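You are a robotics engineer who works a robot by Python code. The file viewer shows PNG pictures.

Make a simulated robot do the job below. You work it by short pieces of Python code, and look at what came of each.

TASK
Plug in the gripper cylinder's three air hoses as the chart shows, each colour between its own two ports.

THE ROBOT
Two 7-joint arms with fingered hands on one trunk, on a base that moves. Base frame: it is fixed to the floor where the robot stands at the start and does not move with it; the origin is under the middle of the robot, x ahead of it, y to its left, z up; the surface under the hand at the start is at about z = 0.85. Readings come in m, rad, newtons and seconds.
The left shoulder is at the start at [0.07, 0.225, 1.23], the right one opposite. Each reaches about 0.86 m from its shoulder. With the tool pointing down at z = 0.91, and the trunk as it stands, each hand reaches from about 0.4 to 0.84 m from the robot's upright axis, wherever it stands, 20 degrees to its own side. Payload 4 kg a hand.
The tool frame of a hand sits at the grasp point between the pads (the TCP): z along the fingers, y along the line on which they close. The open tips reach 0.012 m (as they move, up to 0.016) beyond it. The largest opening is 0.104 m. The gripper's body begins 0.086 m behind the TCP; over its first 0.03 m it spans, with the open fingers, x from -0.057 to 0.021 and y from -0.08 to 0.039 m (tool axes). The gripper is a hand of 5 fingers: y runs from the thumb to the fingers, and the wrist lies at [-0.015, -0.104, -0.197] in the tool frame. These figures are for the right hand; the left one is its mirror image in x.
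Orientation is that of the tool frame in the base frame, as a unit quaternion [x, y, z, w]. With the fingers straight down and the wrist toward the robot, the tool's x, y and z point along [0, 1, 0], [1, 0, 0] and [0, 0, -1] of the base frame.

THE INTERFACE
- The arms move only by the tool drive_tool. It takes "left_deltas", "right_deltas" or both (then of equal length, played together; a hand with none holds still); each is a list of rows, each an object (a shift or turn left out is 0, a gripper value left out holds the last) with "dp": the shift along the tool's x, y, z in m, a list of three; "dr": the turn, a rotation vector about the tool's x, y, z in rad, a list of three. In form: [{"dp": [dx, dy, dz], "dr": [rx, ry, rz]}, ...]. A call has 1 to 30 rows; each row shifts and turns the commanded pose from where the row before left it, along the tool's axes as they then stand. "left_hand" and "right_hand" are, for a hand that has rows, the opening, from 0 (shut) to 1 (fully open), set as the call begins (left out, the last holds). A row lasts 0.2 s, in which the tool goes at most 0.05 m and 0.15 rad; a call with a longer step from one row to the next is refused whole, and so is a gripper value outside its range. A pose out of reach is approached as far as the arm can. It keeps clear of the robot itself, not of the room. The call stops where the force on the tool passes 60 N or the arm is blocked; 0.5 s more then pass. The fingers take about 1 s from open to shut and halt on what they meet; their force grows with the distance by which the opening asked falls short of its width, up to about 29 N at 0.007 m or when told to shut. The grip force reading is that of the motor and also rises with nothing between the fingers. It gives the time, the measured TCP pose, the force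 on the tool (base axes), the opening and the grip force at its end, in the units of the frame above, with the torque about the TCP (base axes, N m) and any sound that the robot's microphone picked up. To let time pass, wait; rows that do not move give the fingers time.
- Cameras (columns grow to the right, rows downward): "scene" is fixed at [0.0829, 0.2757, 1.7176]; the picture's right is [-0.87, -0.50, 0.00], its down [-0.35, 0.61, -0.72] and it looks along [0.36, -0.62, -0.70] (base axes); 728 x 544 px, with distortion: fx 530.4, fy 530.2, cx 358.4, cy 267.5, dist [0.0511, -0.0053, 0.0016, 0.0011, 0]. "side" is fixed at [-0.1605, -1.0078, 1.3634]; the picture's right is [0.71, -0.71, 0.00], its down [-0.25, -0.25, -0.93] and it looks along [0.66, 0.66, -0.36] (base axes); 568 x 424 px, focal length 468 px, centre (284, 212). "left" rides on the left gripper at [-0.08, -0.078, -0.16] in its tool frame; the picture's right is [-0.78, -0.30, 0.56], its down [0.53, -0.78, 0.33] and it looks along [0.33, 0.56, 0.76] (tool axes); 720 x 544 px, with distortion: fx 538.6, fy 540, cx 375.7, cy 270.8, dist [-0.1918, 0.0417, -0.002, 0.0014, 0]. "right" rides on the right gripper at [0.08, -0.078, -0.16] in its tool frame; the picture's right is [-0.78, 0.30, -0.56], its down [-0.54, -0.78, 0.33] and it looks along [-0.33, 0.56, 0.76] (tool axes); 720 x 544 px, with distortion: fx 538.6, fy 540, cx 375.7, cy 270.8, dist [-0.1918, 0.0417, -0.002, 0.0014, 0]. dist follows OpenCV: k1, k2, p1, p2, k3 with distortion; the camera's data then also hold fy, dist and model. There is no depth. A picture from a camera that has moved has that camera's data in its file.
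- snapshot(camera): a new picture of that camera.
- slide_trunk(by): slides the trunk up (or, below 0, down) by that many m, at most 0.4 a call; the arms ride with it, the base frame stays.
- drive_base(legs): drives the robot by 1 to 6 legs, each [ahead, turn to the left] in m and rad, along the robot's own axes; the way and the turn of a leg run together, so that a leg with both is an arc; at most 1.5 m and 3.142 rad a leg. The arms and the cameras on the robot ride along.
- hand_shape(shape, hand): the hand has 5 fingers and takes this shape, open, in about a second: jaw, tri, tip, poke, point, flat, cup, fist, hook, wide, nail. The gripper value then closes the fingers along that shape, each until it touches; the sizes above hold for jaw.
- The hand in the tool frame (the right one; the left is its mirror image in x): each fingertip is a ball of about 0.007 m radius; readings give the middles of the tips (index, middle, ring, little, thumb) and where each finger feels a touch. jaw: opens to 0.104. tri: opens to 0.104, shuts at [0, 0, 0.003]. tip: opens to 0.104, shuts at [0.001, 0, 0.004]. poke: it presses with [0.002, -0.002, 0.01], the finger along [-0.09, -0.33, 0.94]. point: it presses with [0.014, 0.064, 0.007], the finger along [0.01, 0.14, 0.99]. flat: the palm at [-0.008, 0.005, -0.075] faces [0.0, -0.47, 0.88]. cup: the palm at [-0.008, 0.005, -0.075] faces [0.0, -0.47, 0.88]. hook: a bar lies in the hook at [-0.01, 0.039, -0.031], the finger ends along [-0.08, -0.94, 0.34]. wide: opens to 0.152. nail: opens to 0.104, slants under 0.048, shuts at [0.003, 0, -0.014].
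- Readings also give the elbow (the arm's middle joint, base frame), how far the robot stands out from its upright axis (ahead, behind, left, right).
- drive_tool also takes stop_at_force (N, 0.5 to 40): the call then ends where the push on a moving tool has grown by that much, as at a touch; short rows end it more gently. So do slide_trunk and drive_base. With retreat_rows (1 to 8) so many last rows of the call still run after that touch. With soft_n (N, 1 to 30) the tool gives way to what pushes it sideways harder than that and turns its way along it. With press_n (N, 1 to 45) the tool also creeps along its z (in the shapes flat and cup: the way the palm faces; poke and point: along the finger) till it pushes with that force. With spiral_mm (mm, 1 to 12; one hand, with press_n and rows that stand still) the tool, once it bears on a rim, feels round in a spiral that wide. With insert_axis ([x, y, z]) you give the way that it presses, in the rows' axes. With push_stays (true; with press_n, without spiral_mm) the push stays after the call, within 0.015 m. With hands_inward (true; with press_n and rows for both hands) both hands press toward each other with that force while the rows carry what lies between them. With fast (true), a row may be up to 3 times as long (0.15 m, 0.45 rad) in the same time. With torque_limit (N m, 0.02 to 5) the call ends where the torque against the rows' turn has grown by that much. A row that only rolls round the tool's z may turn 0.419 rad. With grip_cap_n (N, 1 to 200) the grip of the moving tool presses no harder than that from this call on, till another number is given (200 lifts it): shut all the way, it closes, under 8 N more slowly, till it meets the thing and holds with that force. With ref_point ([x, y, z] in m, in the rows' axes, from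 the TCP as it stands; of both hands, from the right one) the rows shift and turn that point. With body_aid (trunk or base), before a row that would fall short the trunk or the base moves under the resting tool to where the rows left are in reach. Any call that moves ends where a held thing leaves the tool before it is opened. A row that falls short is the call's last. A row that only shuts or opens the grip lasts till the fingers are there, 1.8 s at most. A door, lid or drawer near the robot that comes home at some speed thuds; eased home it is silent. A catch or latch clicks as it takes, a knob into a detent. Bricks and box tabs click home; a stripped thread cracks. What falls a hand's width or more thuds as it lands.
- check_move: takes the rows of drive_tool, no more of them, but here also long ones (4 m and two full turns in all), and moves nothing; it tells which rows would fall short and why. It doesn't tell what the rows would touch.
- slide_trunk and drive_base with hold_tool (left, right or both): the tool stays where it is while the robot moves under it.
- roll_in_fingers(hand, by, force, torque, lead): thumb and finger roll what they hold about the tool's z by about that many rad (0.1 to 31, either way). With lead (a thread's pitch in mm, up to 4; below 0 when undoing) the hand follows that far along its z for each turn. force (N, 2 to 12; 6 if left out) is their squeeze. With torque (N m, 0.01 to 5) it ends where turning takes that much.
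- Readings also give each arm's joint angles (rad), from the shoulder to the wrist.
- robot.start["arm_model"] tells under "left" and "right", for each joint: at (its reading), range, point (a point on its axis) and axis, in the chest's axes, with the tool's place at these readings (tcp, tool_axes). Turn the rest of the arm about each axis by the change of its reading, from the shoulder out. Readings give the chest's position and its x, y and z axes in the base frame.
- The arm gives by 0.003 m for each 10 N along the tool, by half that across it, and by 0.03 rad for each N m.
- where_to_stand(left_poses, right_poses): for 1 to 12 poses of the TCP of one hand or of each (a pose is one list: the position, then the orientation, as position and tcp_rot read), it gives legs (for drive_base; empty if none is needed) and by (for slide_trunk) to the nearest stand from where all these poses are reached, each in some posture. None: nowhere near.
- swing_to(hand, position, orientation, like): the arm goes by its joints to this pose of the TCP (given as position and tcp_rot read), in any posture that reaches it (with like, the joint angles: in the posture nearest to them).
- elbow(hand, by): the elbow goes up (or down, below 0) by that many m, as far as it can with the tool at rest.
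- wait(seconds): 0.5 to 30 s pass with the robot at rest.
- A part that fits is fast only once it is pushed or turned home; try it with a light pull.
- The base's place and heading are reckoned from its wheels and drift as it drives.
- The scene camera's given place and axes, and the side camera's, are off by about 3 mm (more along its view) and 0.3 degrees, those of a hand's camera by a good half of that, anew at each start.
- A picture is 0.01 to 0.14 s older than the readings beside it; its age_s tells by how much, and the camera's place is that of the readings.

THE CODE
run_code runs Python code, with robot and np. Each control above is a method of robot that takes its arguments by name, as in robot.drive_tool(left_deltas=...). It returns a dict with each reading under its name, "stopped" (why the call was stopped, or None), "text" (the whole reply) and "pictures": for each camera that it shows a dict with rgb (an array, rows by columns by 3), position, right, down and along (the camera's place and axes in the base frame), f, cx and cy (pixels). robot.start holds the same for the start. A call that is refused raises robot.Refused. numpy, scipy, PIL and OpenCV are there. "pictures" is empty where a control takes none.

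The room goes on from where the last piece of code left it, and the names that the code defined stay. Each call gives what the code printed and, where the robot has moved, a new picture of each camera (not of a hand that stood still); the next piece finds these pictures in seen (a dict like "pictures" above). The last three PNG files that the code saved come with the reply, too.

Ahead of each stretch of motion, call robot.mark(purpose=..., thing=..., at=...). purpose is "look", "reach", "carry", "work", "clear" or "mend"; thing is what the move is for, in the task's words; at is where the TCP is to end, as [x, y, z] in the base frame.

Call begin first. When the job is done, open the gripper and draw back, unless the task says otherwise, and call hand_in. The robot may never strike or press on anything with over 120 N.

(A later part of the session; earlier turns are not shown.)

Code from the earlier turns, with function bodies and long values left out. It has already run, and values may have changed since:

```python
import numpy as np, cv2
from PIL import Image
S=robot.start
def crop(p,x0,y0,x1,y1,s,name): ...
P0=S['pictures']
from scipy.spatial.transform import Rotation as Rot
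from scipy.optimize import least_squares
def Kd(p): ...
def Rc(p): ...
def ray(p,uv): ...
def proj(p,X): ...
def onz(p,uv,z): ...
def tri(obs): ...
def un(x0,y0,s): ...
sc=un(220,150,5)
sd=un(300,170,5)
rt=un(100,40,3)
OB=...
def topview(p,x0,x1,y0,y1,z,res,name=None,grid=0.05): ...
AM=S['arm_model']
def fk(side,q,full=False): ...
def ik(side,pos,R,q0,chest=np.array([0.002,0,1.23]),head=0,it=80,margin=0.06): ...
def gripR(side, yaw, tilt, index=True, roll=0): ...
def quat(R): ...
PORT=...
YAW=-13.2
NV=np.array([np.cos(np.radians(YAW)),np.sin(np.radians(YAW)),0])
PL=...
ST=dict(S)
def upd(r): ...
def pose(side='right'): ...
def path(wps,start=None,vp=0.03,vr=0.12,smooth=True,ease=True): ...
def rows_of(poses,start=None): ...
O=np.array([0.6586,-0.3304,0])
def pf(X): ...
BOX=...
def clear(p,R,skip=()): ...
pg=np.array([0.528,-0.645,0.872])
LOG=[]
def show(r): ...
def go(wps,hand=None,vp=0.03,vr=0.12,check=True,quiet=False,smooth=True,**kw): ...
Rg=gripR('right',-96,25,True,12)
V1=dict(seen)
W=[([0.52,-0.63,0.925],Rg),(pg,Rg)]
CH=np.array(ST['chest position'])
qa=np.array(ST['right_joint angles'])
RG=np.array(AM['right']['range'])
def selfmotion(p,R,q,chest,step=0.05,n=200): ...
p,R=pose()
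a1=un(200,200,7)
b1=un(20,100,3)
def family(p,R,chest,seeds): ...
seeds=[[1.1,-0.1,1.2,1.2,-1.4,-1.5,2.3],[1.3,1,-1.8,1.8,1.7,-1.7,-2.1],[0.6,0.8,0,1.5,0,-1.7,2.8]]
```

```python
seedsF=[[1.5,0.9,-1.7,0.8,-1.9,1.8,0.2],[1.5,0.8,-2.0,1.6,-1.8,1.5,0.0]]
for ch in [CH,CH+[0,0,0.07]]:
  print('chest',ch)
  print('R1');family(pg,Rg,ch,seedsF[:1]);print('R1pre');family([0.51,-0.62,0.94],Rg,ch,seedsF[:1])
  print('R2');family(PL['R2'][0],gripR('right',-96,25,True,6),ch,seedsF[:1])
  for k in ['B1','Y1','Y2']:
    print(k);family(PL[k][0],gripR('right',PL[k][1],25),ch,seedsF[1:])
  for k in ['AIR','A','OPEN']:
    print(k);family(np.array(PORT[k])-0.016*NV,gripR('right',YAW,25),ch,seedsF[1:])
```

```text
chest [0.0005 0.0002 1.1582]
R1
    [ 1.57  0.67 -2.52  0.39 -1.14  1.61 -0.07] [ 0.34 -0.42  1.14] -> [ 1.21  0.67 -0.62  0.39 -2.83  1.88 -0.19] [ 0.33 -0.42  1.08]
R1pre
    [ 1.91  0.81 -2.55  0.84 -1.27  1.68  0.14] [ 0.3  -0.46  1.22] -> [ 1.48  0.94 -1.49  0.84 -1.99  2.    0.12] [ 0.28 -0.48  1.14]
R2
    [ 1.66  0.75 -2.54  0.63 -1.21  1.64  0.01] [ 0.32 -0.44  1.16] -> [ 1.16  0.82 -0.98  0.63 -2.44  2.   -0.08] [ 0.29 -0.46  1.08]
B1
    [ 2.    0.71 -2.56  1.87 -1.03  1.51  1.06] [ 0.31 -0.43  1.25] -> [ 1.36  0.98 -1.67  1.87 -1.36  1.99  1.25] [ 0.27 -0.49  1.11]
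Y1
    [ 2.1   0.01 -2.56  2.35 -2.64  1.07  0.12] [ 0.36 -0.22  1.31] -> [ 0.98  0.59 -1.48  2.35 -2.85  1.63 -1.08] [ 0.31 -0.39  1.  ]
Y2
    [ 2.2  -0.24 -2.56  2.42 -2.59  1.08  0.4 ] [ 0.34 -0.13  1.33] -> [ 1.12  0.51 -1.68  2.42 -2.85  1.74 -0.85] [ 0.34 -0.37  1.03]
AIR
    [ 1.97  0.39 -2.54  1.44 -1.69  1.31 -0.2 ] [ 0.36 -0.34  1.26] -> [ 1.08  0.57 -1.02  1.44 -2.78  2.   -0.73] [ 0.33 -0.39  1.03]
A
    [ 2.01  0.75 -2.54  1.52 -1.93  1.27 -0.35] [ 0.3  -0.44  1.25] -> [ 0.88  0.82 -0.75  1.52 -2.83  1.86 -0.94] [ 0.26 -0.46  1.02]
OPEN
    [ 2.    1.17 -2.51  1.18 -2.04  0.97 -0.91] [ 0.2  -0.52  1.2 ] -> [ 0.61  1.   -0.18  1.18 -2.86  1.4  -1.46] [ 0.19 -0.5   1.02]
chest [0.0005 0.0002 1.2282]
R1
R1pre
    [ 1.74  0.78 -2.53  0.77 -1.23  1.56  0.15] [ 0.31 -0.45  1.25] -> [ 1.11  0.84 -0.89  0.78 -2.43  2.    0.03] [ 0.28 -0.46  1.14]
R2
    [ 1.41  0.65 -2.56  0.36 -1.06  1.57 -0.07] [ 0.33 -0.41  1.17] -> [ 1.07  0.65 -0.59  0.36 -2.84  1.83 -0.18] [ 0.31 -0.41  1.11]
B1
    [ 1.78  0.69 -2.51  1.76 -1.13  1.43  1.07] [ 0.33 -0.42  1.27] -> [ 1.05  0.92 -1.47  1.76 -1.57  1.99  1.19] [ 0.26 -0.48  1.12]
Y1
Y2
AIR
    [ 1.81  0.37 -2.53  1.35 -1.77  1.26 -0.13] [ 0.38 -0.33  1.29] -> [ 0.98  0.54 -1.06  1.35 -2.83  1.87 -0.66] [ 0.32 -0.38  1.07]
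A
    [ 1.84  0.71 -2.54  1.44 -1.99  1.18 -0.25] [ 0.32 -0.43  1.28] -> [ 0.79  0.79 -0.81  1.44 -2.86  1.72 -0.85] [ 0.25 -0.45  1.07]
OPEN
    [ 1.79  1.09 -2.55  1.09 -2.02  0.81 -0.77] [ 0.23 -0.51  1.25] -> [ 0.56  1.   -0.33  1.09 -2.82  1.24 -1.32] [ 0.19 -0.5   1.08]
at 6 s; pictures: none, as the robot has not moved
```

```python
from scipy.optimize import minimize
ppre=np.array([0.495,-0.605,0.97])
r=ik('right',ppre,Rg,[1.7,0.9,-2.0,1.0,-1.6,1.8,0.15],chest=CH);qT=r[0];print(qT,r[1:])
for q,e in selfmotion(ppre,Rg,qT,CH,0.2): print(q.round(2),e.round(2))
def fkb(Q):
    m=AM['right'];N=len(Q);R=np.tile(np.eye(3),(N,1,1));t=np.zeros((N,3));P=[]
    for i in range(7):
        p=np.array(m['point'][i]);a=np.array(m['axis'][i]);a=a/np.linalg.norm(a)
        P.append(R@p+t)
        Ri=Rot.from_rotvec(np.outer(Q[:,i]-m['at'][i],a)).as_matrix()
        t=np.einsum('nij,nj->ni',R,p-Ri@p)+t;R=R@Ri
    return R@np.array(m['tcp'])+t+CH,R@np.array(m['tool_axes']).T,np.stack(P,1)+CH
def lin(qs,n=14): return np.vstack([np.linspace(a,b,n) for a,b in zip(qs[:-1],qs[1:])])
def report(qs):
    Q=lin(qs,9);p,R,P=fkb(Q)
    for i in range(len(Q)): print(p[i].round(3),R[i][:,2].round(2),'el',P[i,3].round(2),'wr',P[i,5].round(2),clear(p[i],R[i])[0])
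report([qa,qT])
def cost(v):
    Q=lin([qa]+list(v.reshape(-1,7))+[qT]);p,R,P=fkb(Q)
    L=np.linalg.norm(np.diff(p,axis=0),axis=1).sum()+np.linalg.norm(np.diff(P[:,5],axis=0),axis=1).sum()*.5+np.linalg.norm(np.diff(P[:,3],axis=0),axis=1).sum()*.3
    n=(p-O)@NV
    return L+200*(np.maximum(0,0.965-p[:,2])**2).sum()+200*(np.maximum(0,n+0.06)**2).sum()+0.01*(np.diff(Q,axis=0)**2).sum()
best=None;rng=np.random.default_rng(0)
for k in range(12):
    v0=np.clip((qa+qT)/2+rng.normal(0,.5,7),RG[:,0]+.1,RG[:,1]-.1)
    o=minimize(cost,v0,method='L-BFGS-B',bounds=list(zip(RG[:,0]+.1,RG[:,1]-.1)))
    print(round(o.fun,3),o.x.round(2))
    if best is None or o.fun<best.fun:best=o
report([qa,best.x,qT])
```

```text
[ 1.8092  0.9874 -2.0125  1.0123 -1.6553  1.9296  0.2344] (np.float64(2.435541875787129e-16), np.float64(4.449825688696165e-16), array([ 0.2637, -0.4899,  1.1967]), array([ 0.5711, -0.5155,  1.1604]))
[ 2.01  0.89 -2.46  1.01 -1.38  1.77  0.23] [ 0.27 -0.47  1.24]
[ 1.95  0.93 -2.32  1.01 -1.47  1.82  0.23] [ 0.27 -0.48  1.22]
[ 1.88  0.96 -2.16  1.01 -1.57  1.88  0.24] [ 0.27 -0.49  1.21]
[ 1.81  0.99 -2.01  1.01 -1.66  1.93  0.23] [ 0.26 -0.49  1.2 ]
[ 1.73  1.   -1.86  1.01 -1.74  1.98  0.23] [ 0.26 -0.49  1.18]
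[ 0.485 -0.53   1.   ] [ 0.42 -0.14 -0.9 ] el [ 0.16 -0.52  1.27] wr [ 0.44 -0.4   1.18] ('valve', (0.121, 0))
[ 0.544 -0.606  1.039] [ 0.63 -0.08 -0.77] el [ 0.12 -0.54  1.25] wr [ 0.41 -0.49  1.18] ('cyl', (0.092, 1))
[ 0.575 -0.64   1.058] [ 0.7  -0.04 -0.72] el [ 0.09 -0.55  1.21] wr [ 0.39 -0.55  1.15] ('cyl', (0.095, 0))
[ 0.597 -0.62   1.038] [ 0.68 -0.04 -0.73] el [ 0.09 -0.55  1.17] wr [ 0.39 -0.58  1.11] ('cyl', (0.068, 0))
[ 0.611 -0.558  0.984] [ 0.66 -0.05 -0.75] el [ 0.11 -0.55  1.13] wr [ 0.41 -0.59  1.07] ('cyl', (0.017, 0))
[ 0.604 -0.49   0.917] [ 0.63 -0.06 -0.77] el [ 0.14 -0.54  1.11] wr [ 0.44 -0.58  1.05] ('valve', (0.003, 1))
[ 0.575 -0.466  0.863] [ 0.58 -0.05 -0.82] el [ 0.19 -0.53  1.12] wr [ 0.49 -0.55  1.05] ('table', (-0.007, 1))
[ 0.536 -0.515  0.866] [ 0.42 -0.15 -0.9 ] el [ 0.23 -0.51  1.15] wr [ 0.54 -0.53  1.09] ('table', (-0.007, 1))
[ 0.495 -0.605  0.97 ] [ 0.14 -0.44 -0.89] el [ 0.26 -0.49  1.2 ] wr [ 0.57 -0.52  1.16] ('cyl', (0.073, 0))
1.054 [ 2.48  1.75 -2.41  1.73 -1.08  0.69  0.64]
1.054 [ 2.48  1.75 -2.41  1.73 -1.08  0.69  0.64]
1.054 [ 2.48  1.75 -2.41  1.73 -1.08  0.69  0.64]
1.054 [ 2.48  1.75 -2.41  1.73 -1.08  0.69  0.64]
1.054 [ 2.48  1.75 -2.41  1.73 -1.08  0.69  0.64]
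1.054 [ 2.48  1.75 -2.41  1.73 -1.08  0.69  0.64]
1.054 [ 2.48  1.75 -2.41  1.73 -1.08  0.69  0.64]
1.054 [ 2.48  1.75 -2.41  1.73 -1.08  0.69  0.64]
1.054 [ 2.48  1.75 -2.41  1.73 -1.08  0.69  0.64]
1.054 [ 2.48  1.75 -2.41  1.73 -1.08  0.69  0.64]
1.054 [ 2.48  1.75 -2.41  1.73 -1.08  0.69  0.64]
1.054 [ 2.48  1.75 -2.41  1.73 -1.08  0.69  0.64]
[ 0.485 -0.53   1.   ] [ 0.42 -0.14 -0.9 ] el [ 0.16 -0.52  1.27] wr [ 0.44 -0.4   1.18] ('valve', (0.121, 0))
[ 0.519 -0.592  1.067] [ 0.58 -0.17 -0.8 ] el [ 0.12 -0.53  1.28] wr [ 0.41 -0.45  1.2 ] ('cyl', (0.13, 0))
[ 0.528 -0.635  1.123] [ 0.66 -0.21 -0.72] el [ 0.07 -0.54  1.27] wr [ 0.37 -0.5   1.22] ('board', (0.163, 1))
[ 0.525 -0.655  1.152] [ 0.69 -0.27 -0.67] el [ 0.03 -0.54  1.25] wr [ 0.34 -0.54  1.21] ('board', (0.157, 1))
[ 0.524 -0.65   1.154] [ 0.71 -0.34 -0.62] el [ 0.01 -0.54  1.21] wr [ 0.32 -0.57  1.19] ('board', (0.158, 1))
[ 0.529 -0.624  1.134] [ 0.74 -0.4  -0.54] el [ 0.   -0.55  1.18] wr [ 0.31 -0.58  1.17] ('board', (0.159, 1))
[ 0.54  -0.583  1.102] [ 0.81 -0.4  -0.43] el [ 0.01 -0.55  1.15] wr [ 0.32 -0.58  1.15] ('cyl', (0.15, 0))
[ 0.549 -0.538  1.065] [ 0.89 -0.33 -0.31] el [ 0.03 -0.55  1.12] wr [ 0.34 -0.57  1.14] ('sol', (0.112, 1))
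[ 0.552 -0.507  1.027] [ 0.95 -0.18 -0.25] el [ 0.05 -0.55  1.11] wr [ 0.36 -0.56  1.13] ('sol', (0.076, 1))
[ 0.552 -0.507  1.027] [ 0.95 -0.18 -0.25] el [ 0.05 -0.55  1.11] wr [ 0.36 -0.56  1.13] ('sol', (0.076, 1))
[ 0.547 -0.53   1.004] [ 0.92 -0.17 -0.36] el [ 0.07 -0.55  1.14] wr [ 0.38 -0.57  1.15] ('valve', (0.07, 1))
[ 0.54  -0.552  0.986] [ 0.86 -0.17 -0.48] el [ 0.09 -0.55  1.16] wr [ 0.4  -0.58  1.16] ('cyl', (0.066, 0))
[ 0.532 -0.573  0.973] [ 0.78 -0.2  -0.59] el [ 0.12 -0.55  1.18] wr [ 0.43 -0.58  1.17] ('cyl', (0.059, 0))
[ 0.524 -0.591  0.966] [ 0.69 -0.23 -0.69] el [ 0.15 -0.54  1.19] wr [ 0.45 -0.58  1.18] ('cyl', (0.057, 0))
[ 0.515 -0.604  0.963] [ 0.57 -0.28 -0.77] el [ 0.18 -0.54  1.2 ] wr [ 0.48 -0.57  1.18] ('cyl', (0.058, 0))
[ 0.508 -0.611  0.964] [ 0.44 -0.33 -0.83] el [ 0.21 -0.52  1.21] wr [ 0.51 -0.55  1.18] ('cyl', (0.061, 0))
[ 0.501 -0.612  0.966] [ 0.3  -0.39 -0.87] el [ 0.23 -0.51  1.2 ] wr [ 0.54 -0.54  1.17] ('cyl', (0.066, 0))
[ 0.495 -0.605  0.97 ] [ 0.14 -0.44 -0.89] el [ 0.26 -0.49  1.2 ] wr [ 0.57 -0.52  1.16] ('cyl', (0.073, 0))
at 6 s; pictures: none, as the robot has not moved
```

```python
def segdev(p):
    a,b=p[0],p[-1];d=b-a;t=np.clip((p-a)@d/(d@d+1e-9),0,1);return np.linalg.norm(p-a-t[:,None]*d,axis=1)
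def cost2(v):
    Q=lin([qa,v,qT]);p,R,P=fkb(Q)
    L=np.linalg.norm(np.diff(p,axis=0),axis=1).sum()+np.linalg.norm(np.diff(P[:,5],axis=0),axis=1).sum()*.5+np.linalg.norm(np.diff(P[:,3],axis=0),axis=1).sum()*.3
    n=(p-O)@NV
    c=L+300*(np.maximum(0,0.968-p[:,2])**2).sum()+200*(np.maximum(0,n+0.05)**2).sum()+0.01*(np.diff(Q,axis=0)**2).sum()
    for s in (p[:14],p[14:]): c+=300*(np.maximum(0,segdev(s)-0.14)**2).sum()
    return c+300*max(0,1.08-p[14,2])**2
best=None
for k in range(6):
    v0=np.clip((qa+qT)/2+rng.normal(0,.6,7),RG[:,0]+.1,RG[:,1]-.1)
    o=minimize(cost2,v0,method='L-BFGS-B',bounds=list(zip(RG[:,0]+.15,RG[:,1]-.15)))
    print(round(o.fun,3),o.x.round(2))
    if best is None or o.fun<best.fun:best=o
qV=best.x;report([qa,qV,qT])
p,R,P=fkb(lin([qa,qV,qT]));print(segdev(p[:14]).max(),segdev(p[14:]).max())
```

```text
1.036 [ 2.31  1.73 -2.13  1.67 -1.16  0.77  0.47]
1.036 [ 2.31  1.73 -2.13  1.67 -1.16  0.77  0.47]
1.036 [ 2.31  1.73 -2.13  1.67 -1.16  0.77  0.47]
1.036 [ 2.31  1.73 -2.13  1.67 -1.16  0.77  0.47]
1.036 [ 2.31  1.73 -2.13  1.67 -1.16  0.77  0.47]
1.036 [ 2.31  1.73 -2.13  1.67 -1.16  0.77  0.47]
[ 0.485 -0.53   1.   ] [ 0.42 -0.14 -0.9 ] el [ 0.16 -0.52  1.27] wr [ 0.44 -0.4   1.18] ('valve', (0.121, 0))
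[ 0.527 -0.588  1.073] [ 0.59 -0.16 -0.79] el [ 0.12 -0.53  1.28] wr [ 0.41 -0.45  1.21] ('cyl', (0.132, 0))
[ 0.541 -0.628  1.139] [ 0.68 -0.21 -0.71] el [ 0.07 -0.54  1.27] wr [ 0.38 -0.5   1.23] ('board', (0.151, 1))
[ 0.54  -0.647  1.181] [ 0.71 -0.29 -0.64] el [ 0.04 -0.54  1.25] wr [ 0.35 -0.54  1.23] ('board', (0.145, 1))
[ 0.536 -0.645  1.194] [ 0.74 -0.39 -0.55] el [ 0.02 -0.54  1.22] wr [ 0.33 -0.57  1.22] ('board', (0.148, 1))
[ 0.537 -0.627  1.184] [ 0.77 -0.47 -0.43] el [ 0.01 -0.55  1.19] wr [ 0.32 -0.59  1.2 ] ('board', (0.152, 1))
[ 0.544 -0.598  1.158] [ 0.84 -0.47 -0.27] el [ 0.02 -0.55  1.16] wr [ 0.32 -0.59  1.19] ('board', (0.155, 1))
[ 0.551 -0.569  1.123] [ 0.92 -0.37 -0.14] el [ 0.03 -0.55  1.14] wr [ 0.34 -0.59  1.18] ('board', (0.158, 1))
[ 0.554 -0.553  1.086] [ 0.98 -0.2  -0.1 ] el [ 0.05 -0.55  1.13] wr [ 0.36 -0.58  1.18] ('sol', (0.125, 1))
[ 0.554 -0.553  1.086] [ 0.98 -0.2  -0.1 ] el [ 0.05 -0.55  1.13] wr [ 0.36 -0.58  1.18] ('sol', (0.125, 1))
[ 0.555 -0.561  1.055] [ 0.96 -0.16 -0.25] el [ 0.07 -0.55  1.15] wr [ 0.38 -0.59  1.19] ('cyl', (0.098, 1))
[ 0.552 -0.571  1.026] [ 0.91 -0.16 -0.4 ] el [ 0.1  -0.55  1.17] wr [ 0.4  -0.59  1.19] ('cyl', (0.074, 1))
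[ 0.546 -0.583  1.003] [ 0.83 -0.17 -0.54] el [ 0.12 -0.55  1.18] wr [ 0.43 -0.58  1.2 ] ('cyl', (0.064, 1))
[ 0.536 -0.593  0.985] [ 0.72 -0.2  -0.66] el [ 0.15 -0.54  1.19] wr [ 0.46 -0.58  1.2 ] ('cyl', (0.059, 0))
[ 0.526 -0.602  0.974] [ 0.6  -0.25 -0.76] el [ 0.18 -0.53  1.2 ] wr [ 0.49 -0.57  1.19] ('cyl', (0.055, 0))
[ 0.515 -0.608  0.968] [ 0.45 -0.31 -0.84] el [ 0.21 -0.52  1.2 ] wr [ 0.52 -0.55  1.18] ('cyl', (0.057, 0))
[ 0.504 -0.609  0.967] [ 0.3  -0.37 -0.88] el [ 0.24 -0.51  1.2 ] wr [ 0.54 -0.54  1.17] ('cyl', (0.064, 0))
[ 0.495 -0.605  0.97 ] [ 0.14 -0.44 -0.89] el [ 0.26 -0.49  1.2 ] wr [ 0.57 -0.52  1.16] ('cyl', (0.073, 0))
0.14393068733277112 0.030480376756715586
at 6 s; pictures: none, as the robot has not moved
```

```python
robot.mark(purpose='reach',thing='red air hose',at=[float(x) for x in ppre])
pv,Rv=fk('right',qV)
r=upd(robot.swing_to(hand='right',position=[float(x) for x in pv+CH],orientation=[float(x) for x in quat(Rv)],like=[float(x) for x in qV]));show(r)
if r['stopped'] is None and np.abs(np.array(r['right_joint angles'])-qV).max()<0.35:
    r=upd(robot.swing_to(hand='right',position=[float(x) for x in ppre],orientation=[float(x) for x in quat(Rg)],like=[float(x) for x in qT]));show(r)
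```

```text
stopped None t 11.6
  right_position [0.5534, -0.5518, 1.0863]
  right_tcp_rot [-0.184, 0.717, -0.289, 0.607]
  right_contact_force [0.3, 0.1, 0.4]
  right_torque [-0.01, 0.01, 0.0]
  right_opening 0.0265
  right_gripper_force 0.1
  right_joint angles [2.166, 1.717, -2.007, 1.667, -1.114, 0.744, 0.445]
  right_elbow [0.053, -0.5542, 1.1368]
  chest position [0.0013, -0.0006, 1.1587]
  tips [0.0002, 0.0198, 0.0038] [-0.0001, -0.0213, 0.0033]
stopped None t 13.7
  right_position [0.495, -0.6039, 0.9697]
  right_tcp_rot [-0.634, 0.736, -0.219, -0.09]
  right_contact_force [0.7, 0.9, 0.3]
  right_torque [-0.03, 0.03, -0.02]
  right_opening 0.0265
  right_gripper_force 0.1
  right_joint angles [1.862, 0.976, -2.11, 1.019, -1.6, 1.899, 0.236]
  right_elbow [0.2614, -0.4879, 1.2023]
  chest position [0.0001, -0.0012, 1.1569]
  tips [0.0002, 0.0198, 0.0038] [-0.0001, -0.0213, 0.0033]
at 14 s; pictures: scene, right, side
```

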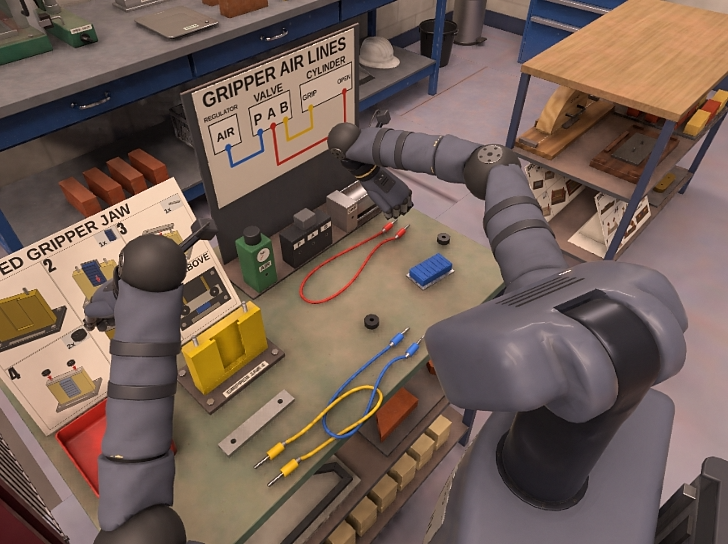

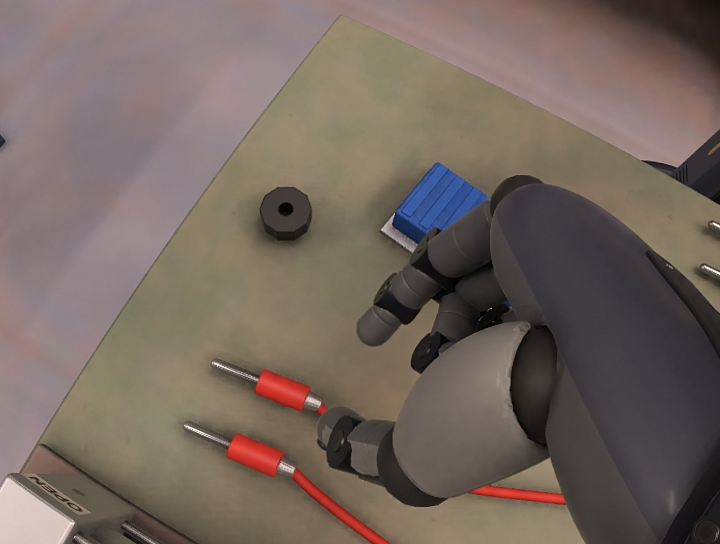

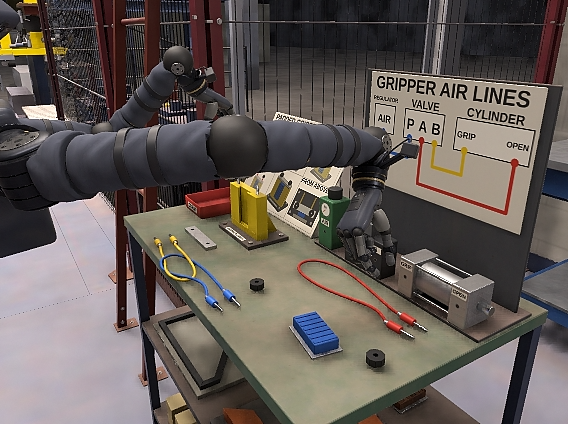

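```python
V2=dict(seen);T2=pose()
T0=(np.array(S['right_position']),Rot.from_quat(S['right_tcp_rot']).as_matrix())
T1=(np.array(LOG[0]['right_position']),Rot.from_quat(LOG[0]['right_tcp_rot']).as_matrix())
for V,(p,R) in [(P0,T0),(V1,T1),(V2,T2)]:
    c=V['right'];print(R.T@(c['position']-p),(Rc(c)@R).round(4).tolist())
def overlay(p,pts,name,box,s,rad=None):
    x0,y0,x1,y1=box
    im=cv2.resize(p['rgb'][y0:y1,x0:x1],None,fx=s,fy=s,interpolation=cv2.INTER_CUBIC)
    for i,X in enumerate(pts):
        u,v=proj(p,X);c=(int((u-x0+.5)*s),int((v-y0+.5)*s))
        cv2.drawMarker(im,c,(0,255,0),cv2.MARKER_CROSS,10,1)
        if rad: cv2.circle(im,c,int(rad*p['f']/((np.array(X)-p['position'])@p['along'])*s),(0,255,255),1)
    Image.fromarray(im).save(name)
p,R=T2
overlay(V2['right'],[p+R@np.array(ST['right_fingertips'][i]) for i in (0,4)],'b.png',(300,280,440,480),5,0.007)
crop(V2['right'],170,340,340,500,7,'a.png')
crop(V2['right'],0,150,450,544,2,'c.png')
```

```text
[ 0.0784 -0.0755 -0.1572] [[-0.7759, 0.2971, -0.5565], [-0.5355, -0.7765, 0.3321], [-0.3334, 0.5557, 0.7616]]
[ 0.0809 -0.0772 -0.1571] [[-0.7747, 0.2948, -0.5594], [-0.5356, -0.7762, 0.3327], [-0.3361, 0.5573, 0.7592]]
[ 0.0823 -0.0783 -0.1571] [[-0.7769, 0.2973, -0.5549], [-0.5352, -0.7761, 0.3335], [-0.3315, 0.5561, 0.7621]]
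at 14 s; pictures: b.png, a.png, c.png
```

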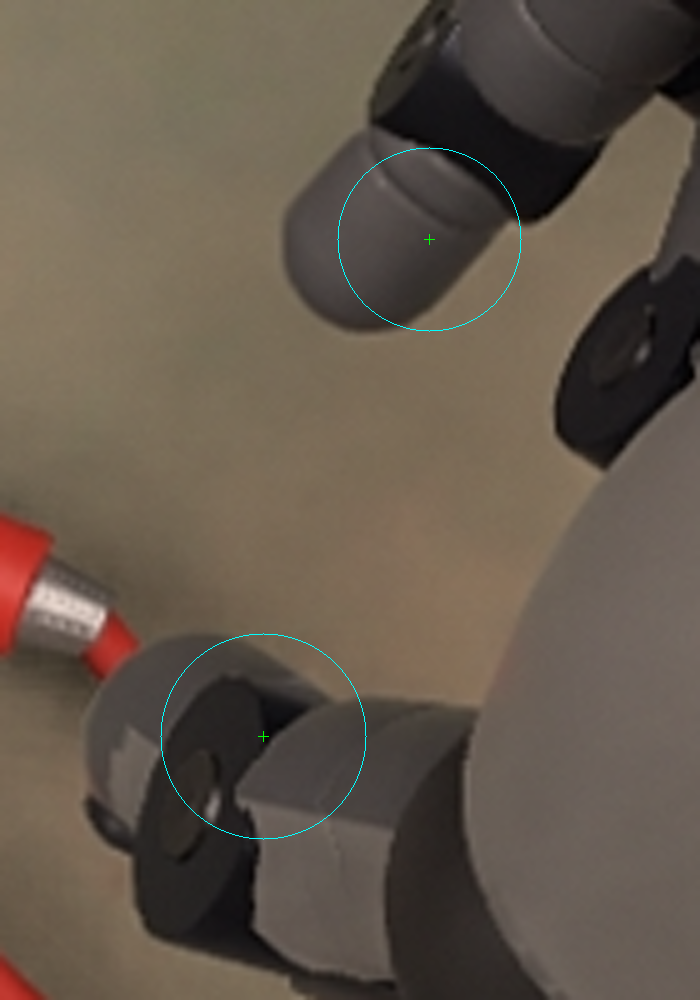

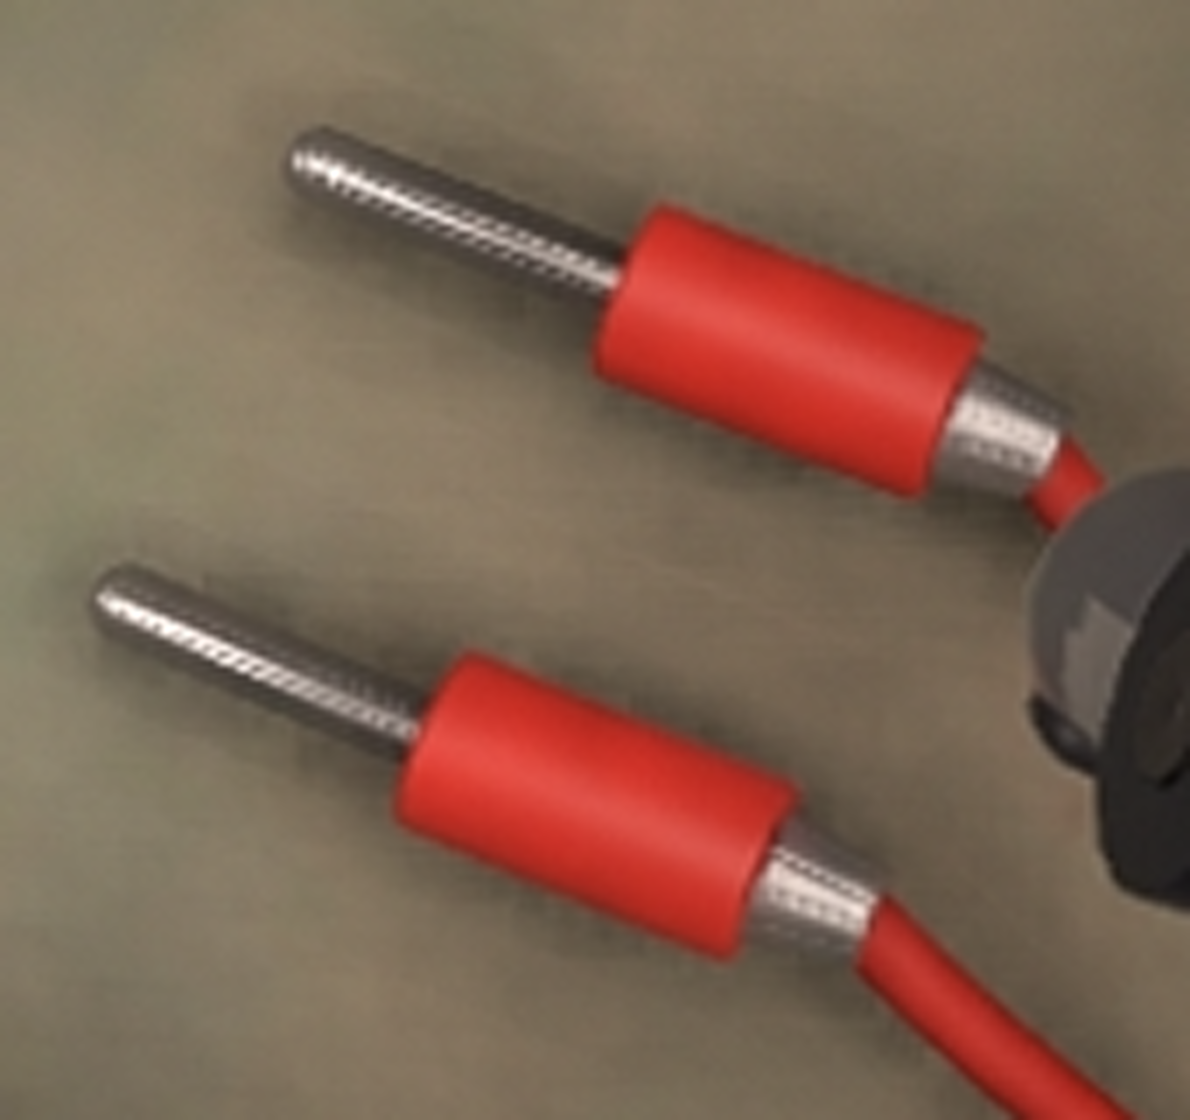

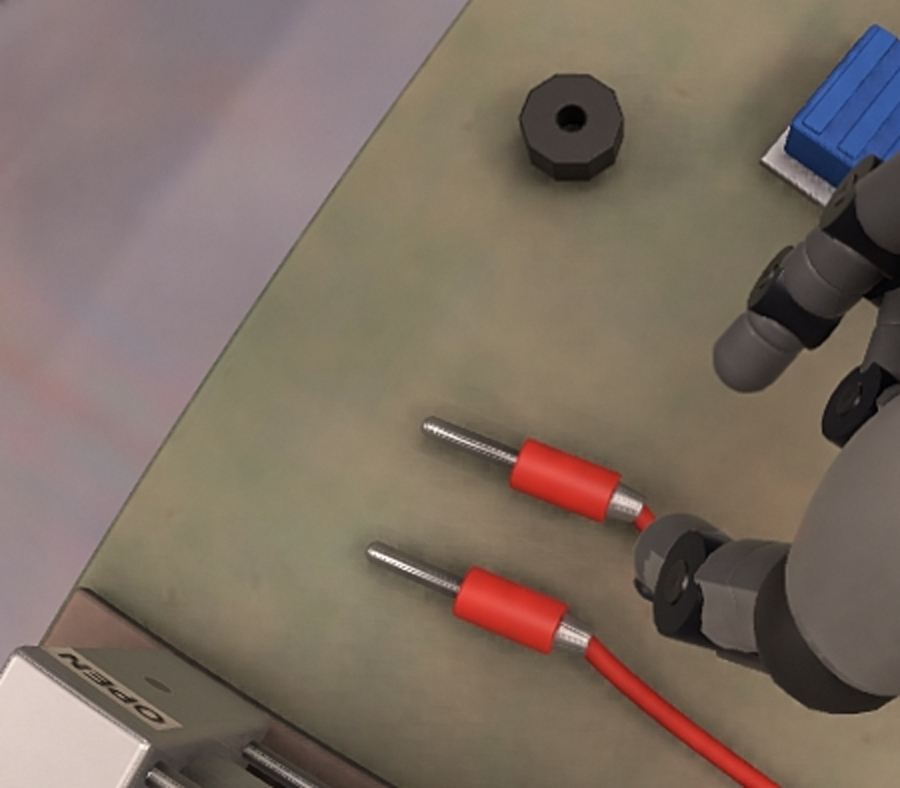

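```python
MN=(np.array([0.08,-0.078,-0.16]),(Rc(P0['right'])@T0[1]).T)   # camera in tool: pos, R(cam->tool)
VIEWS={'scene':(P0['scene'],None),'side':(P0['side'],None),'h0':(P0['right'],T0),'h1':(V1['right'],T1),'h2':(V2['right'],T2)}
a2=un(170,340,7);c2=un(0,150,2)
mid=lambda a,b:((a[0]+b[0])/2,(a[1]+b[1])/2)
OBS=[]
def ob(view,name,uv,s=0.5): OBS.append((view,name,np.array(uv,float),s))
for k in ['AIR','P','A','B','GRIP','OPEN','nut1','nut2','pl0','pl1']:
    for c,uv in zip(['scene','side','h0'],OB[k]):
        if uv is not None: ob(c,k,uv,0.4 if k.isupper() else 0.8)
ob('h1','B',b1(156,1182));ob('h1','GRIP',b1(303,700));ob('h1','OPEN',b1(493,179));ob('h1','pl1',b1(570,146),1.0)
ob('h2','OPEN',c2(157,684));ob('h2','nut2',c2(572,118));ob('h2','pl1',c2(82,588),1.0)
ob('h2','R1f',a2(*mid((472,651),(394,817))));ob('h2','R1b',a2(*mid((800,790),(730,962))));ob('h2','R1t',a2(125,600))
ob('h2','R2f',a2(*mid((664,203),(593,370))));ob('h2','R2b',a2(*mid((986,330),(917,498))));ob('h2','R2t',a2(320,162))
ob('h1','R1f',a1(*mid((290,425),(435,445))),.8);ob('h1','R1b',a1(*mid((252,682),(406,708))),.8);ob('h1','R1t',a1(389,222))
ob('h1','R2f',a1(*mid((673,458),(821,466))),.8);ob('h1','R2b',a1(*mid((659,718),(812,728))),.8);ob('h1','R2t',a1(760,236))
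ob('h0','R1t',rt(800,1111));ob('h0','R2t',rt(763,1193));ob('side','R1t',sd(633,802));ob('side','R2t',sd(568,837));ob('scene','R1t',sc(882,349));ob('scene','R2t',sc(943,377))
fb=un(300,280,5)
FT=[(np.array([0.0002,0.0198,0.0038]),np.array(fb(366,247)),1.5)]
def pj(K,d,c,Rw,X):
    Xc=(np.atleast_2d(X)-c)@Rw;x=Xc[:,0]/Xc[:,2];y=Xc[:,1]/Xc[:,2];r2=x*x+y*y;f=1+d[0]*r2+d[1]*r2*r2
    return np.stack([K[0,0]*(x*f+2*d[2]*x*y+d[3]*(r2+2*x*x))+K[0,2],K[1,1]*(y*f+d[2]*(r2+2*y*y)+2*d[3]*x*y)+K[1,2]],1)
rv=lambda v:Rot.from_rotvec(v).as_matrix()
lg=lambda R:Rot.from_matrix(R).as_rotvec()
KH=Kd(P0['right']);PTS={};CAM={};TOOL={};EXTRA=[]
def BA(verbose=True):
    global MM
    names=sorted({o[1] for o in OBS});vs=list(VIEWS)
    for n in names:
        if n not in PTS:
            oo=[(VIEWS[o[0]][0],o[2]) for o in OBS if o[1]==n]
            PTS[n]=tri(oo)[0] if len(oo)>1 else onz(*oo[0],0.87)
    x0=np.r_[np.zeros(12+6*len(vs)),np.concatenate([PTS[n] for n in names])]
    byv={v:[o for o in OBS if o[0]==v] for v in vs}
    pre={v:(Kd(VIEWS[v][0]),Rc(VIEWS[v][0]).T,[names.index(o[1]) for o in byv[v]],np.array([o[2] for o in byv[v]]).reshape(-1,2),np.array([o[3] for o in byv[v]])) for v in vs}
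    def f(x,keep=False):
        Mp=MN[0]+x[:3];MR=MN[1]@rv(x[3:6]);E=x[6:12];X=x[12+6*len(vs):].reshape(-1,3)
        res=[x[:3]/0.002,x[3:6]/0.005,E[:3]/0.0025,E[3:]/0.004]
        for pt,uv,s in FT: res.append((pj(*KH,Mp,MR,pt)[0]-uv)/s)
        for i,v in enumerate(vs):
            d=x[12+6*i:18+6*i];pic,T=VIEWS[v];(K,dd),Rg_,idx,uv,sg=pre[v]
            if T is None:
                c=pic['position']+d[:3];Rw=Rg_@rv(d[3:]);res+=[d[:3]/0.003,d[3:]/0.005]
            else:
                p=T[0]+d[:3];R=T[1]@rv(d[3:]);c=p+R@Mp;Rw=R@MR
                res+=[d[:3]/0.0008,d[3:]/0.002,(c+Rw@E[:3]-pic['position'])/0.0008,lg((Rw@rv(E[3:])).T@Rg_)/0.002]
                if keep: TOOL[v]=(p,R)
            if len(idx):
                e=pj(K,dd,c,Rw,X[idx])-uv;res.append((e/sg[:,None]).ravel())
            if keep:
                CAM[v]=dict(pic,position=c,right=Rw[:,0],down=Rw[:,1],along=Rw[:,2])
                if verbose and len(idx): print(v,'d',(d[:3]*1e3).round(1),(d[3:]*1e3).round(1),'res',{names[j]:ee.round(1).tolist() for j,ee in zip(idx,e) if np.abs(ee).max()>0.8})
        D=dict(zip(names,X))
        for g in EXTRA: res.append(np.atleast_1d(g(D)))
        if keep: PTS.update(D)
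        return np.concatenate(res)
    o=least_squares(f,x0,x_scale=1e-3,loss='soft_l1',f_scale=2.0);f(o.x,True);x=o.x
    MM=(MN[0]+x[:3],MN[1]@rv(x[3:6]))
    if verbose: print('cost',o.cost,'M',(x[:6]*1e3).round(1),'E',(x[6:12]*1e3).round(1))
PN=['AIR','P','A','B','GRIP','OPEN']
def portline(D):
    X=np.array([D[k] for k in PN]);d=X[-1]-X[0];d[2]=0;d/=np.linalg.norm(d);n=np.array([-d[1],d[0],0])
    return np.r_[(X[:,2]-X[:,2].mean())/0.0003,((X-X.mean(0))@n)/0.0003,((X[1]+X[3]-2*X[2])@d)/0.0002]
EXTRA=[portline]
BA()
for k,v in PTS.items(): print(k,v)
for k in ['R1','R2']:
    d=PTS[k+'t']-PTS[k+'b'];print(k,'yaw',np.degrees(np.arctan2(d[1],d[0])),'len',np.linalg.norm(d),'barrel',np.linalg.norm(PTS[k+'f']-PTS[k+'b']))
```

```text
scene d [0.3 1.  0.8] [-0.5 -1.9  0.1] res {}
side d [ 1.7  0.4 -2.5] [-4.   3.8  1.6] res {}
h0 d [ 0.7 -0.6 -0.2] [ 0.9  1.1 -0.3] res {}
h1 d [-0.1 -0.2  0. ] [-1.1 -1.6  0.2] res {'pl1': [0.1, 1.1]}
h2 d [ 0.7 -1.4  0.6] [ 0.3  1.  -0.1] res {}
cost 15.913015160203212 M [-0.4  0.8 -0.7  2.1 -1.9  0.4] E [-2.4  0.6  2.4 -1.5  2.6 -0.1]
A [ 0.6332 -0.4662  0.901 ]
AIR [ 0.6652 -0.3303  0.901 ]
B [ 0.6235 -0.507   0.9011]
GRIP [ 0.6031 -0.5932  0.901 ]
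OPEN [ 0.5739 -0.7175  0.901 ]
P [ 0.6427 -0.4254  0.9009]
R1b [ 0.5348 -0.6327  0.8586]
R1f [ 0.5312 -0.6603  0.8598]
R1t [ 0.5281 -0.6871  0.8571]
R2b [ 0.4964 -0.6282  0.8578]
R2f [ 0.4936 -0.6556  0.8598]
R2t [ 0.4906 -0.6827  0.8588]
nut1 [ 0.4166 -0.355   0.8698]
nut2 [ 0.3923 -0.6701  0.8696]
pl0 [ 0.6767 -0.2879  0.8548]
pl1 [ 0.5634 -0.7659  0.8567]
R1 yaw -96.94704679808916 len 0.054895948031366604 barrel 0.02787011329897471
R2 yaw -96.0597123774464 len 0.05476794609836669 barrel 0.027620136279168234
at 14 s; pictures: none, as the robot has not moved
```

```python
ZT=0.850
PORT={k:PTS[k].copy() for k in PN}
d=PORT['OPEN']-PORT['AIR'];YAW=np.degrees(np.arctan2(d[1],d[0]))+90;print(YAW)
NV=np.array([np.cos(np.radians(YAW)),np.sin(np.radians(YAW)),0]);LV=np.array([-NV[1],NV[0],0]);O=PORT['AIR']*[1,1,0]
for k in BOX: BOX[k][1][2]-=0.007
BOX['table'][1][2]=ZT
def pinch_pose(front,yaw,tilt,roll,back=0.016,half=0.019,gap=0.0005):
    a=np.array([np.cos(np.radians(yaw)),np.sin(np.radians(yaw)),0]);R=gripR('right',yaw,tilt,True,roll)
    m=np.array(front)-a*back;m[2]=ZT+0.007+gap+half*abs(np.sin(np.radians(roll)))
    return m-R@np.array([0,0,0.0037]),R
for tilt in [25,30]:
  for roll in [6,8,10,12]:
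    p,R=pinch_pose(PTS['R1f'],-96.9,tilt,roll)
    c=robot.check_move(right_deltas=rows_of(path([(p+[0,0,0.03],R),(p,R)])))['text']
    print(tilt,roll,p,clear(p,R,('table',))[0],c.split('\n')[0][:260])
```

```text
-13.27210988916822
25 6 [ 0.533  -0.6428  0.8628] ('cyl', (-0.004, 10)) right hand would fall short: row 4, 5 (row 4: the arm is stretched; short by 0.01 m and 0.017 rad; no clear posture reaches the last pose from here; it does with the base 0.1 m ahead and 0.0 to the left; it does with the tool turned by [-0.087, -0.471, 0.227] 
25 8 [ 0.5328 -0.6428  0.8635] ('cyl', (-0.001, 10)) right hand would fall short: row 5 (row 5: joint 4 at its end (1 is at the shoulder); short by 0.024 m and 0.017 rad; no clear posture reaches the last pose from here; it does with the base 0.1 m ahead and 0.0 to the left; it does with the tool turned by [-0.0
25 10 [ 0.5327 -0.6428  0.8641] ('cyl', (0.002, 10)) right hand would fall short: row 5 (row 5: the arm is stretched; short by 0.009 m and 0.0 rad; the last pose is in reach with the trunk moved by -0.05 m; with body_aid the robot looks for a place from which the rows are in reach)
25 12 [ 0.5326 -0.6428  0.8647] ('cyl', (0.006, 10)) every row is in reach
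30 6 [ 0.533  -0.6425  0.8627] ('cyl', (0.001, 10)) right hand would fall short: row 4, 5 (row 4: the arm is stretched; short by 0.005 m and 0.0 rad; no clear posture reaches the last pose from here; it does with the base 0.1 m ahead and 0.0 to the left; it does with the tool turned by [-0.087, -0.454, 0.262] r
30 8 [ 0.5329 -0.6425  0.8633] ('cyl', (0.002, 10)) right hand would fall short: row 5 (row 5: joint 4 at its end (1 is at the shoulder); short by 0.018 m and 0.017 rad; the last pose is in reach with the trunk moved by -0.1 m; with body_aid the robot looks for a place from which the rows are in reach)
30 10 [ 0.5328 -0.6425  0.864 ] ('cyl', (0.004, 10)) right hand would fall short: row 6 (row 6: joint 4 at its end (1 is at the shoulder); short by 0.012 m and 0.0 rad; the last pose is in reach with the trunk moved by -0.05 m; with body_aid the robot looks for a place from which the rows are in reach)
30 12 [ 0.5327 -0.6425  0.8646] ('cyl', (0.006, 10)) every row is in reach
at 14 s; pictures: scene, side
```

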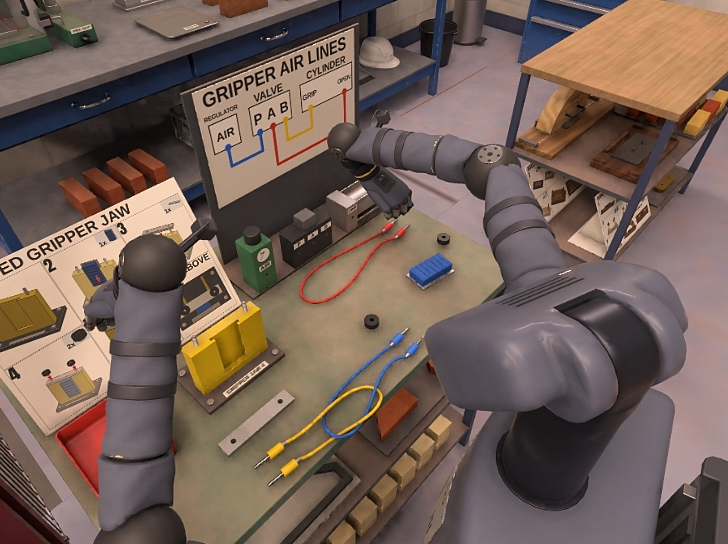

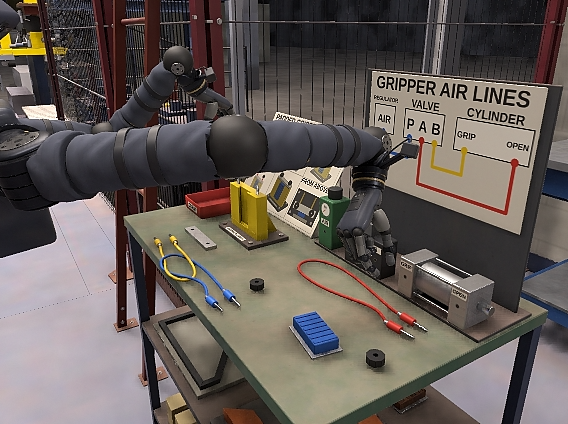

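```python
CMD=[ppre.copy(),Rg.copy()]
def go(wps,hand=None,vp=0.03,vr=0.12,check=True,quiet=False,smooth=True,still=0,**kw):
    ps=path(wps,start=CMD,vp=vp,vr=vr,smooth=smooth);ps=ps+[ps[-1]]*still;rows=rows_of(ps,CMD)
    assert len(rows)<=30,len(rows)
    if check:
        c=robot.check_move(right_deltas=rows)['text']
        if 'would fall short' in c: print(c);raise RuntimeError('short')
    if hand is not None: kw['right_hand']=hand
    r=upd(robot.drive_tool(right_deltas=rows,**kw));LOG.append(r)
    if r['stopped'] is None and 'press_n' not in kw: CMD[:]=[ps[-1][0].copy(),ps[-1][1].copy()]
    else: CMD[:]=[pose()[0],ps[-1][1].copy()]
    if not quiet: show(r);print('  cmd',CMD[0],'read-cmd mm',((pose()[0]-CMD[0])*1e3).round(1),'rot',(lg(pose()[1]@CMD[1].T)*1e3).round(1))
    return r
pg,Rg=pinch_pose(PTS['R1f'],-96.9,27,12)
robot.mark(purpose='reach',thing='red air hose',at=[float(x) for x in pg])
r=go([(pg+[-0.003,0,0.04],Rg),(pg+[0,0,0.02],Rg)],hand=0.225,vp=0.025)
```

```text
stopped None t 15.5
  right_position [0.5324, -0.6428, 0.8834]
  right_tcp_rot [-0.623, 0.74, -0.23, -0.107]
  right_contact_force [0.0, 0.3, -0.9]
  right_torque [0.01, -0.01, -0.02]
  right_opening 0.0221
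  right_gripper_force 0.0
  right_joint angles [1.515, 0.695, -2.082, 0.374, -1.552, 1.712, -0.019]
  right_elbow [0.3351, -0.4199, 1.1327]
  chest position [0.0003, -0.0011, 1.1569]
  tips [-0.0007, 0.0197, 0.004] [0.0006, -0.0189, 0.003]
  > right joints allow a turn about the tool's z of: [0.175, -3.316]
  cmd [ 0.5326 -0.6426  0.8847] read-cmd mm [-0.2 -0.2 -1.3] rot [-0.7  1.  -0.7]
at 15 s; pictures: scene, right, side
```

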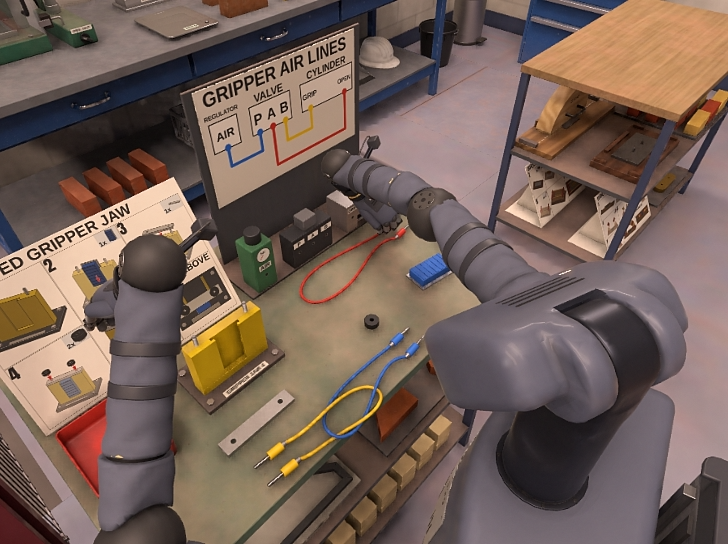

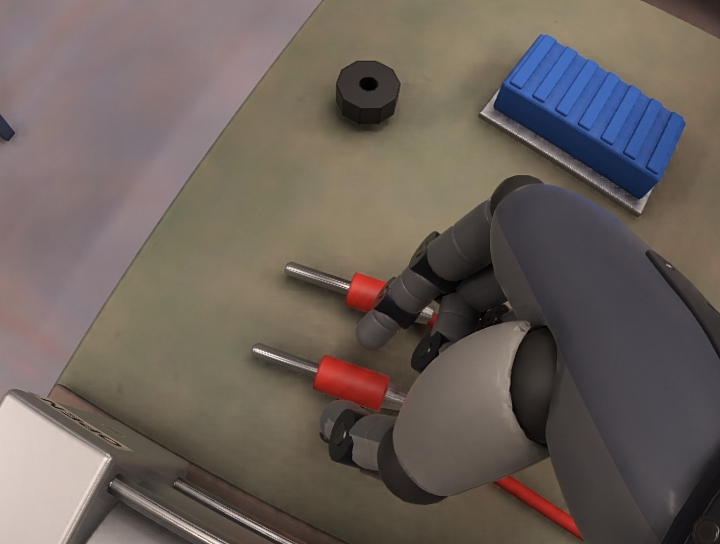

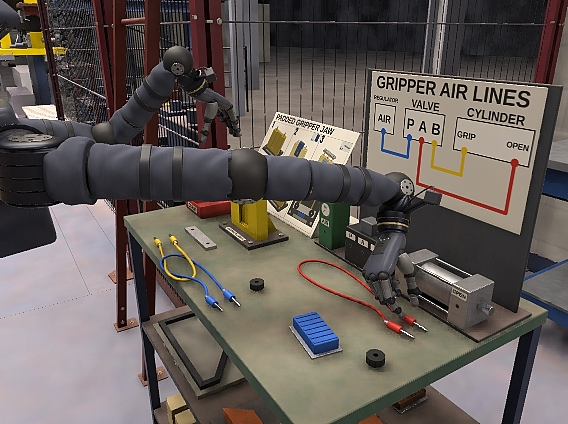

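```python
V3=dict(seen);T3=pose()
def camat(T,pic):
    p,R=T;Rw=R@MM[1];return dict(pic,position=p+R@MM[0],right=Rw[:,0],down=Rw[:,1],along=Rw[:,2])
overlay(camat(CMD,V3['right']),[PTS[k] for k in ['R1t','R1f','R1b','R2t','R2f']],'a.png',(240,250,430,470),5)
crop(V3['right'],320,20,720,230,3,'b.png')
crop(V3['side'],340,220,500,350,6,'c.png')
```

```text
at 15 s; pictures: a.png, b.png, c.png
```

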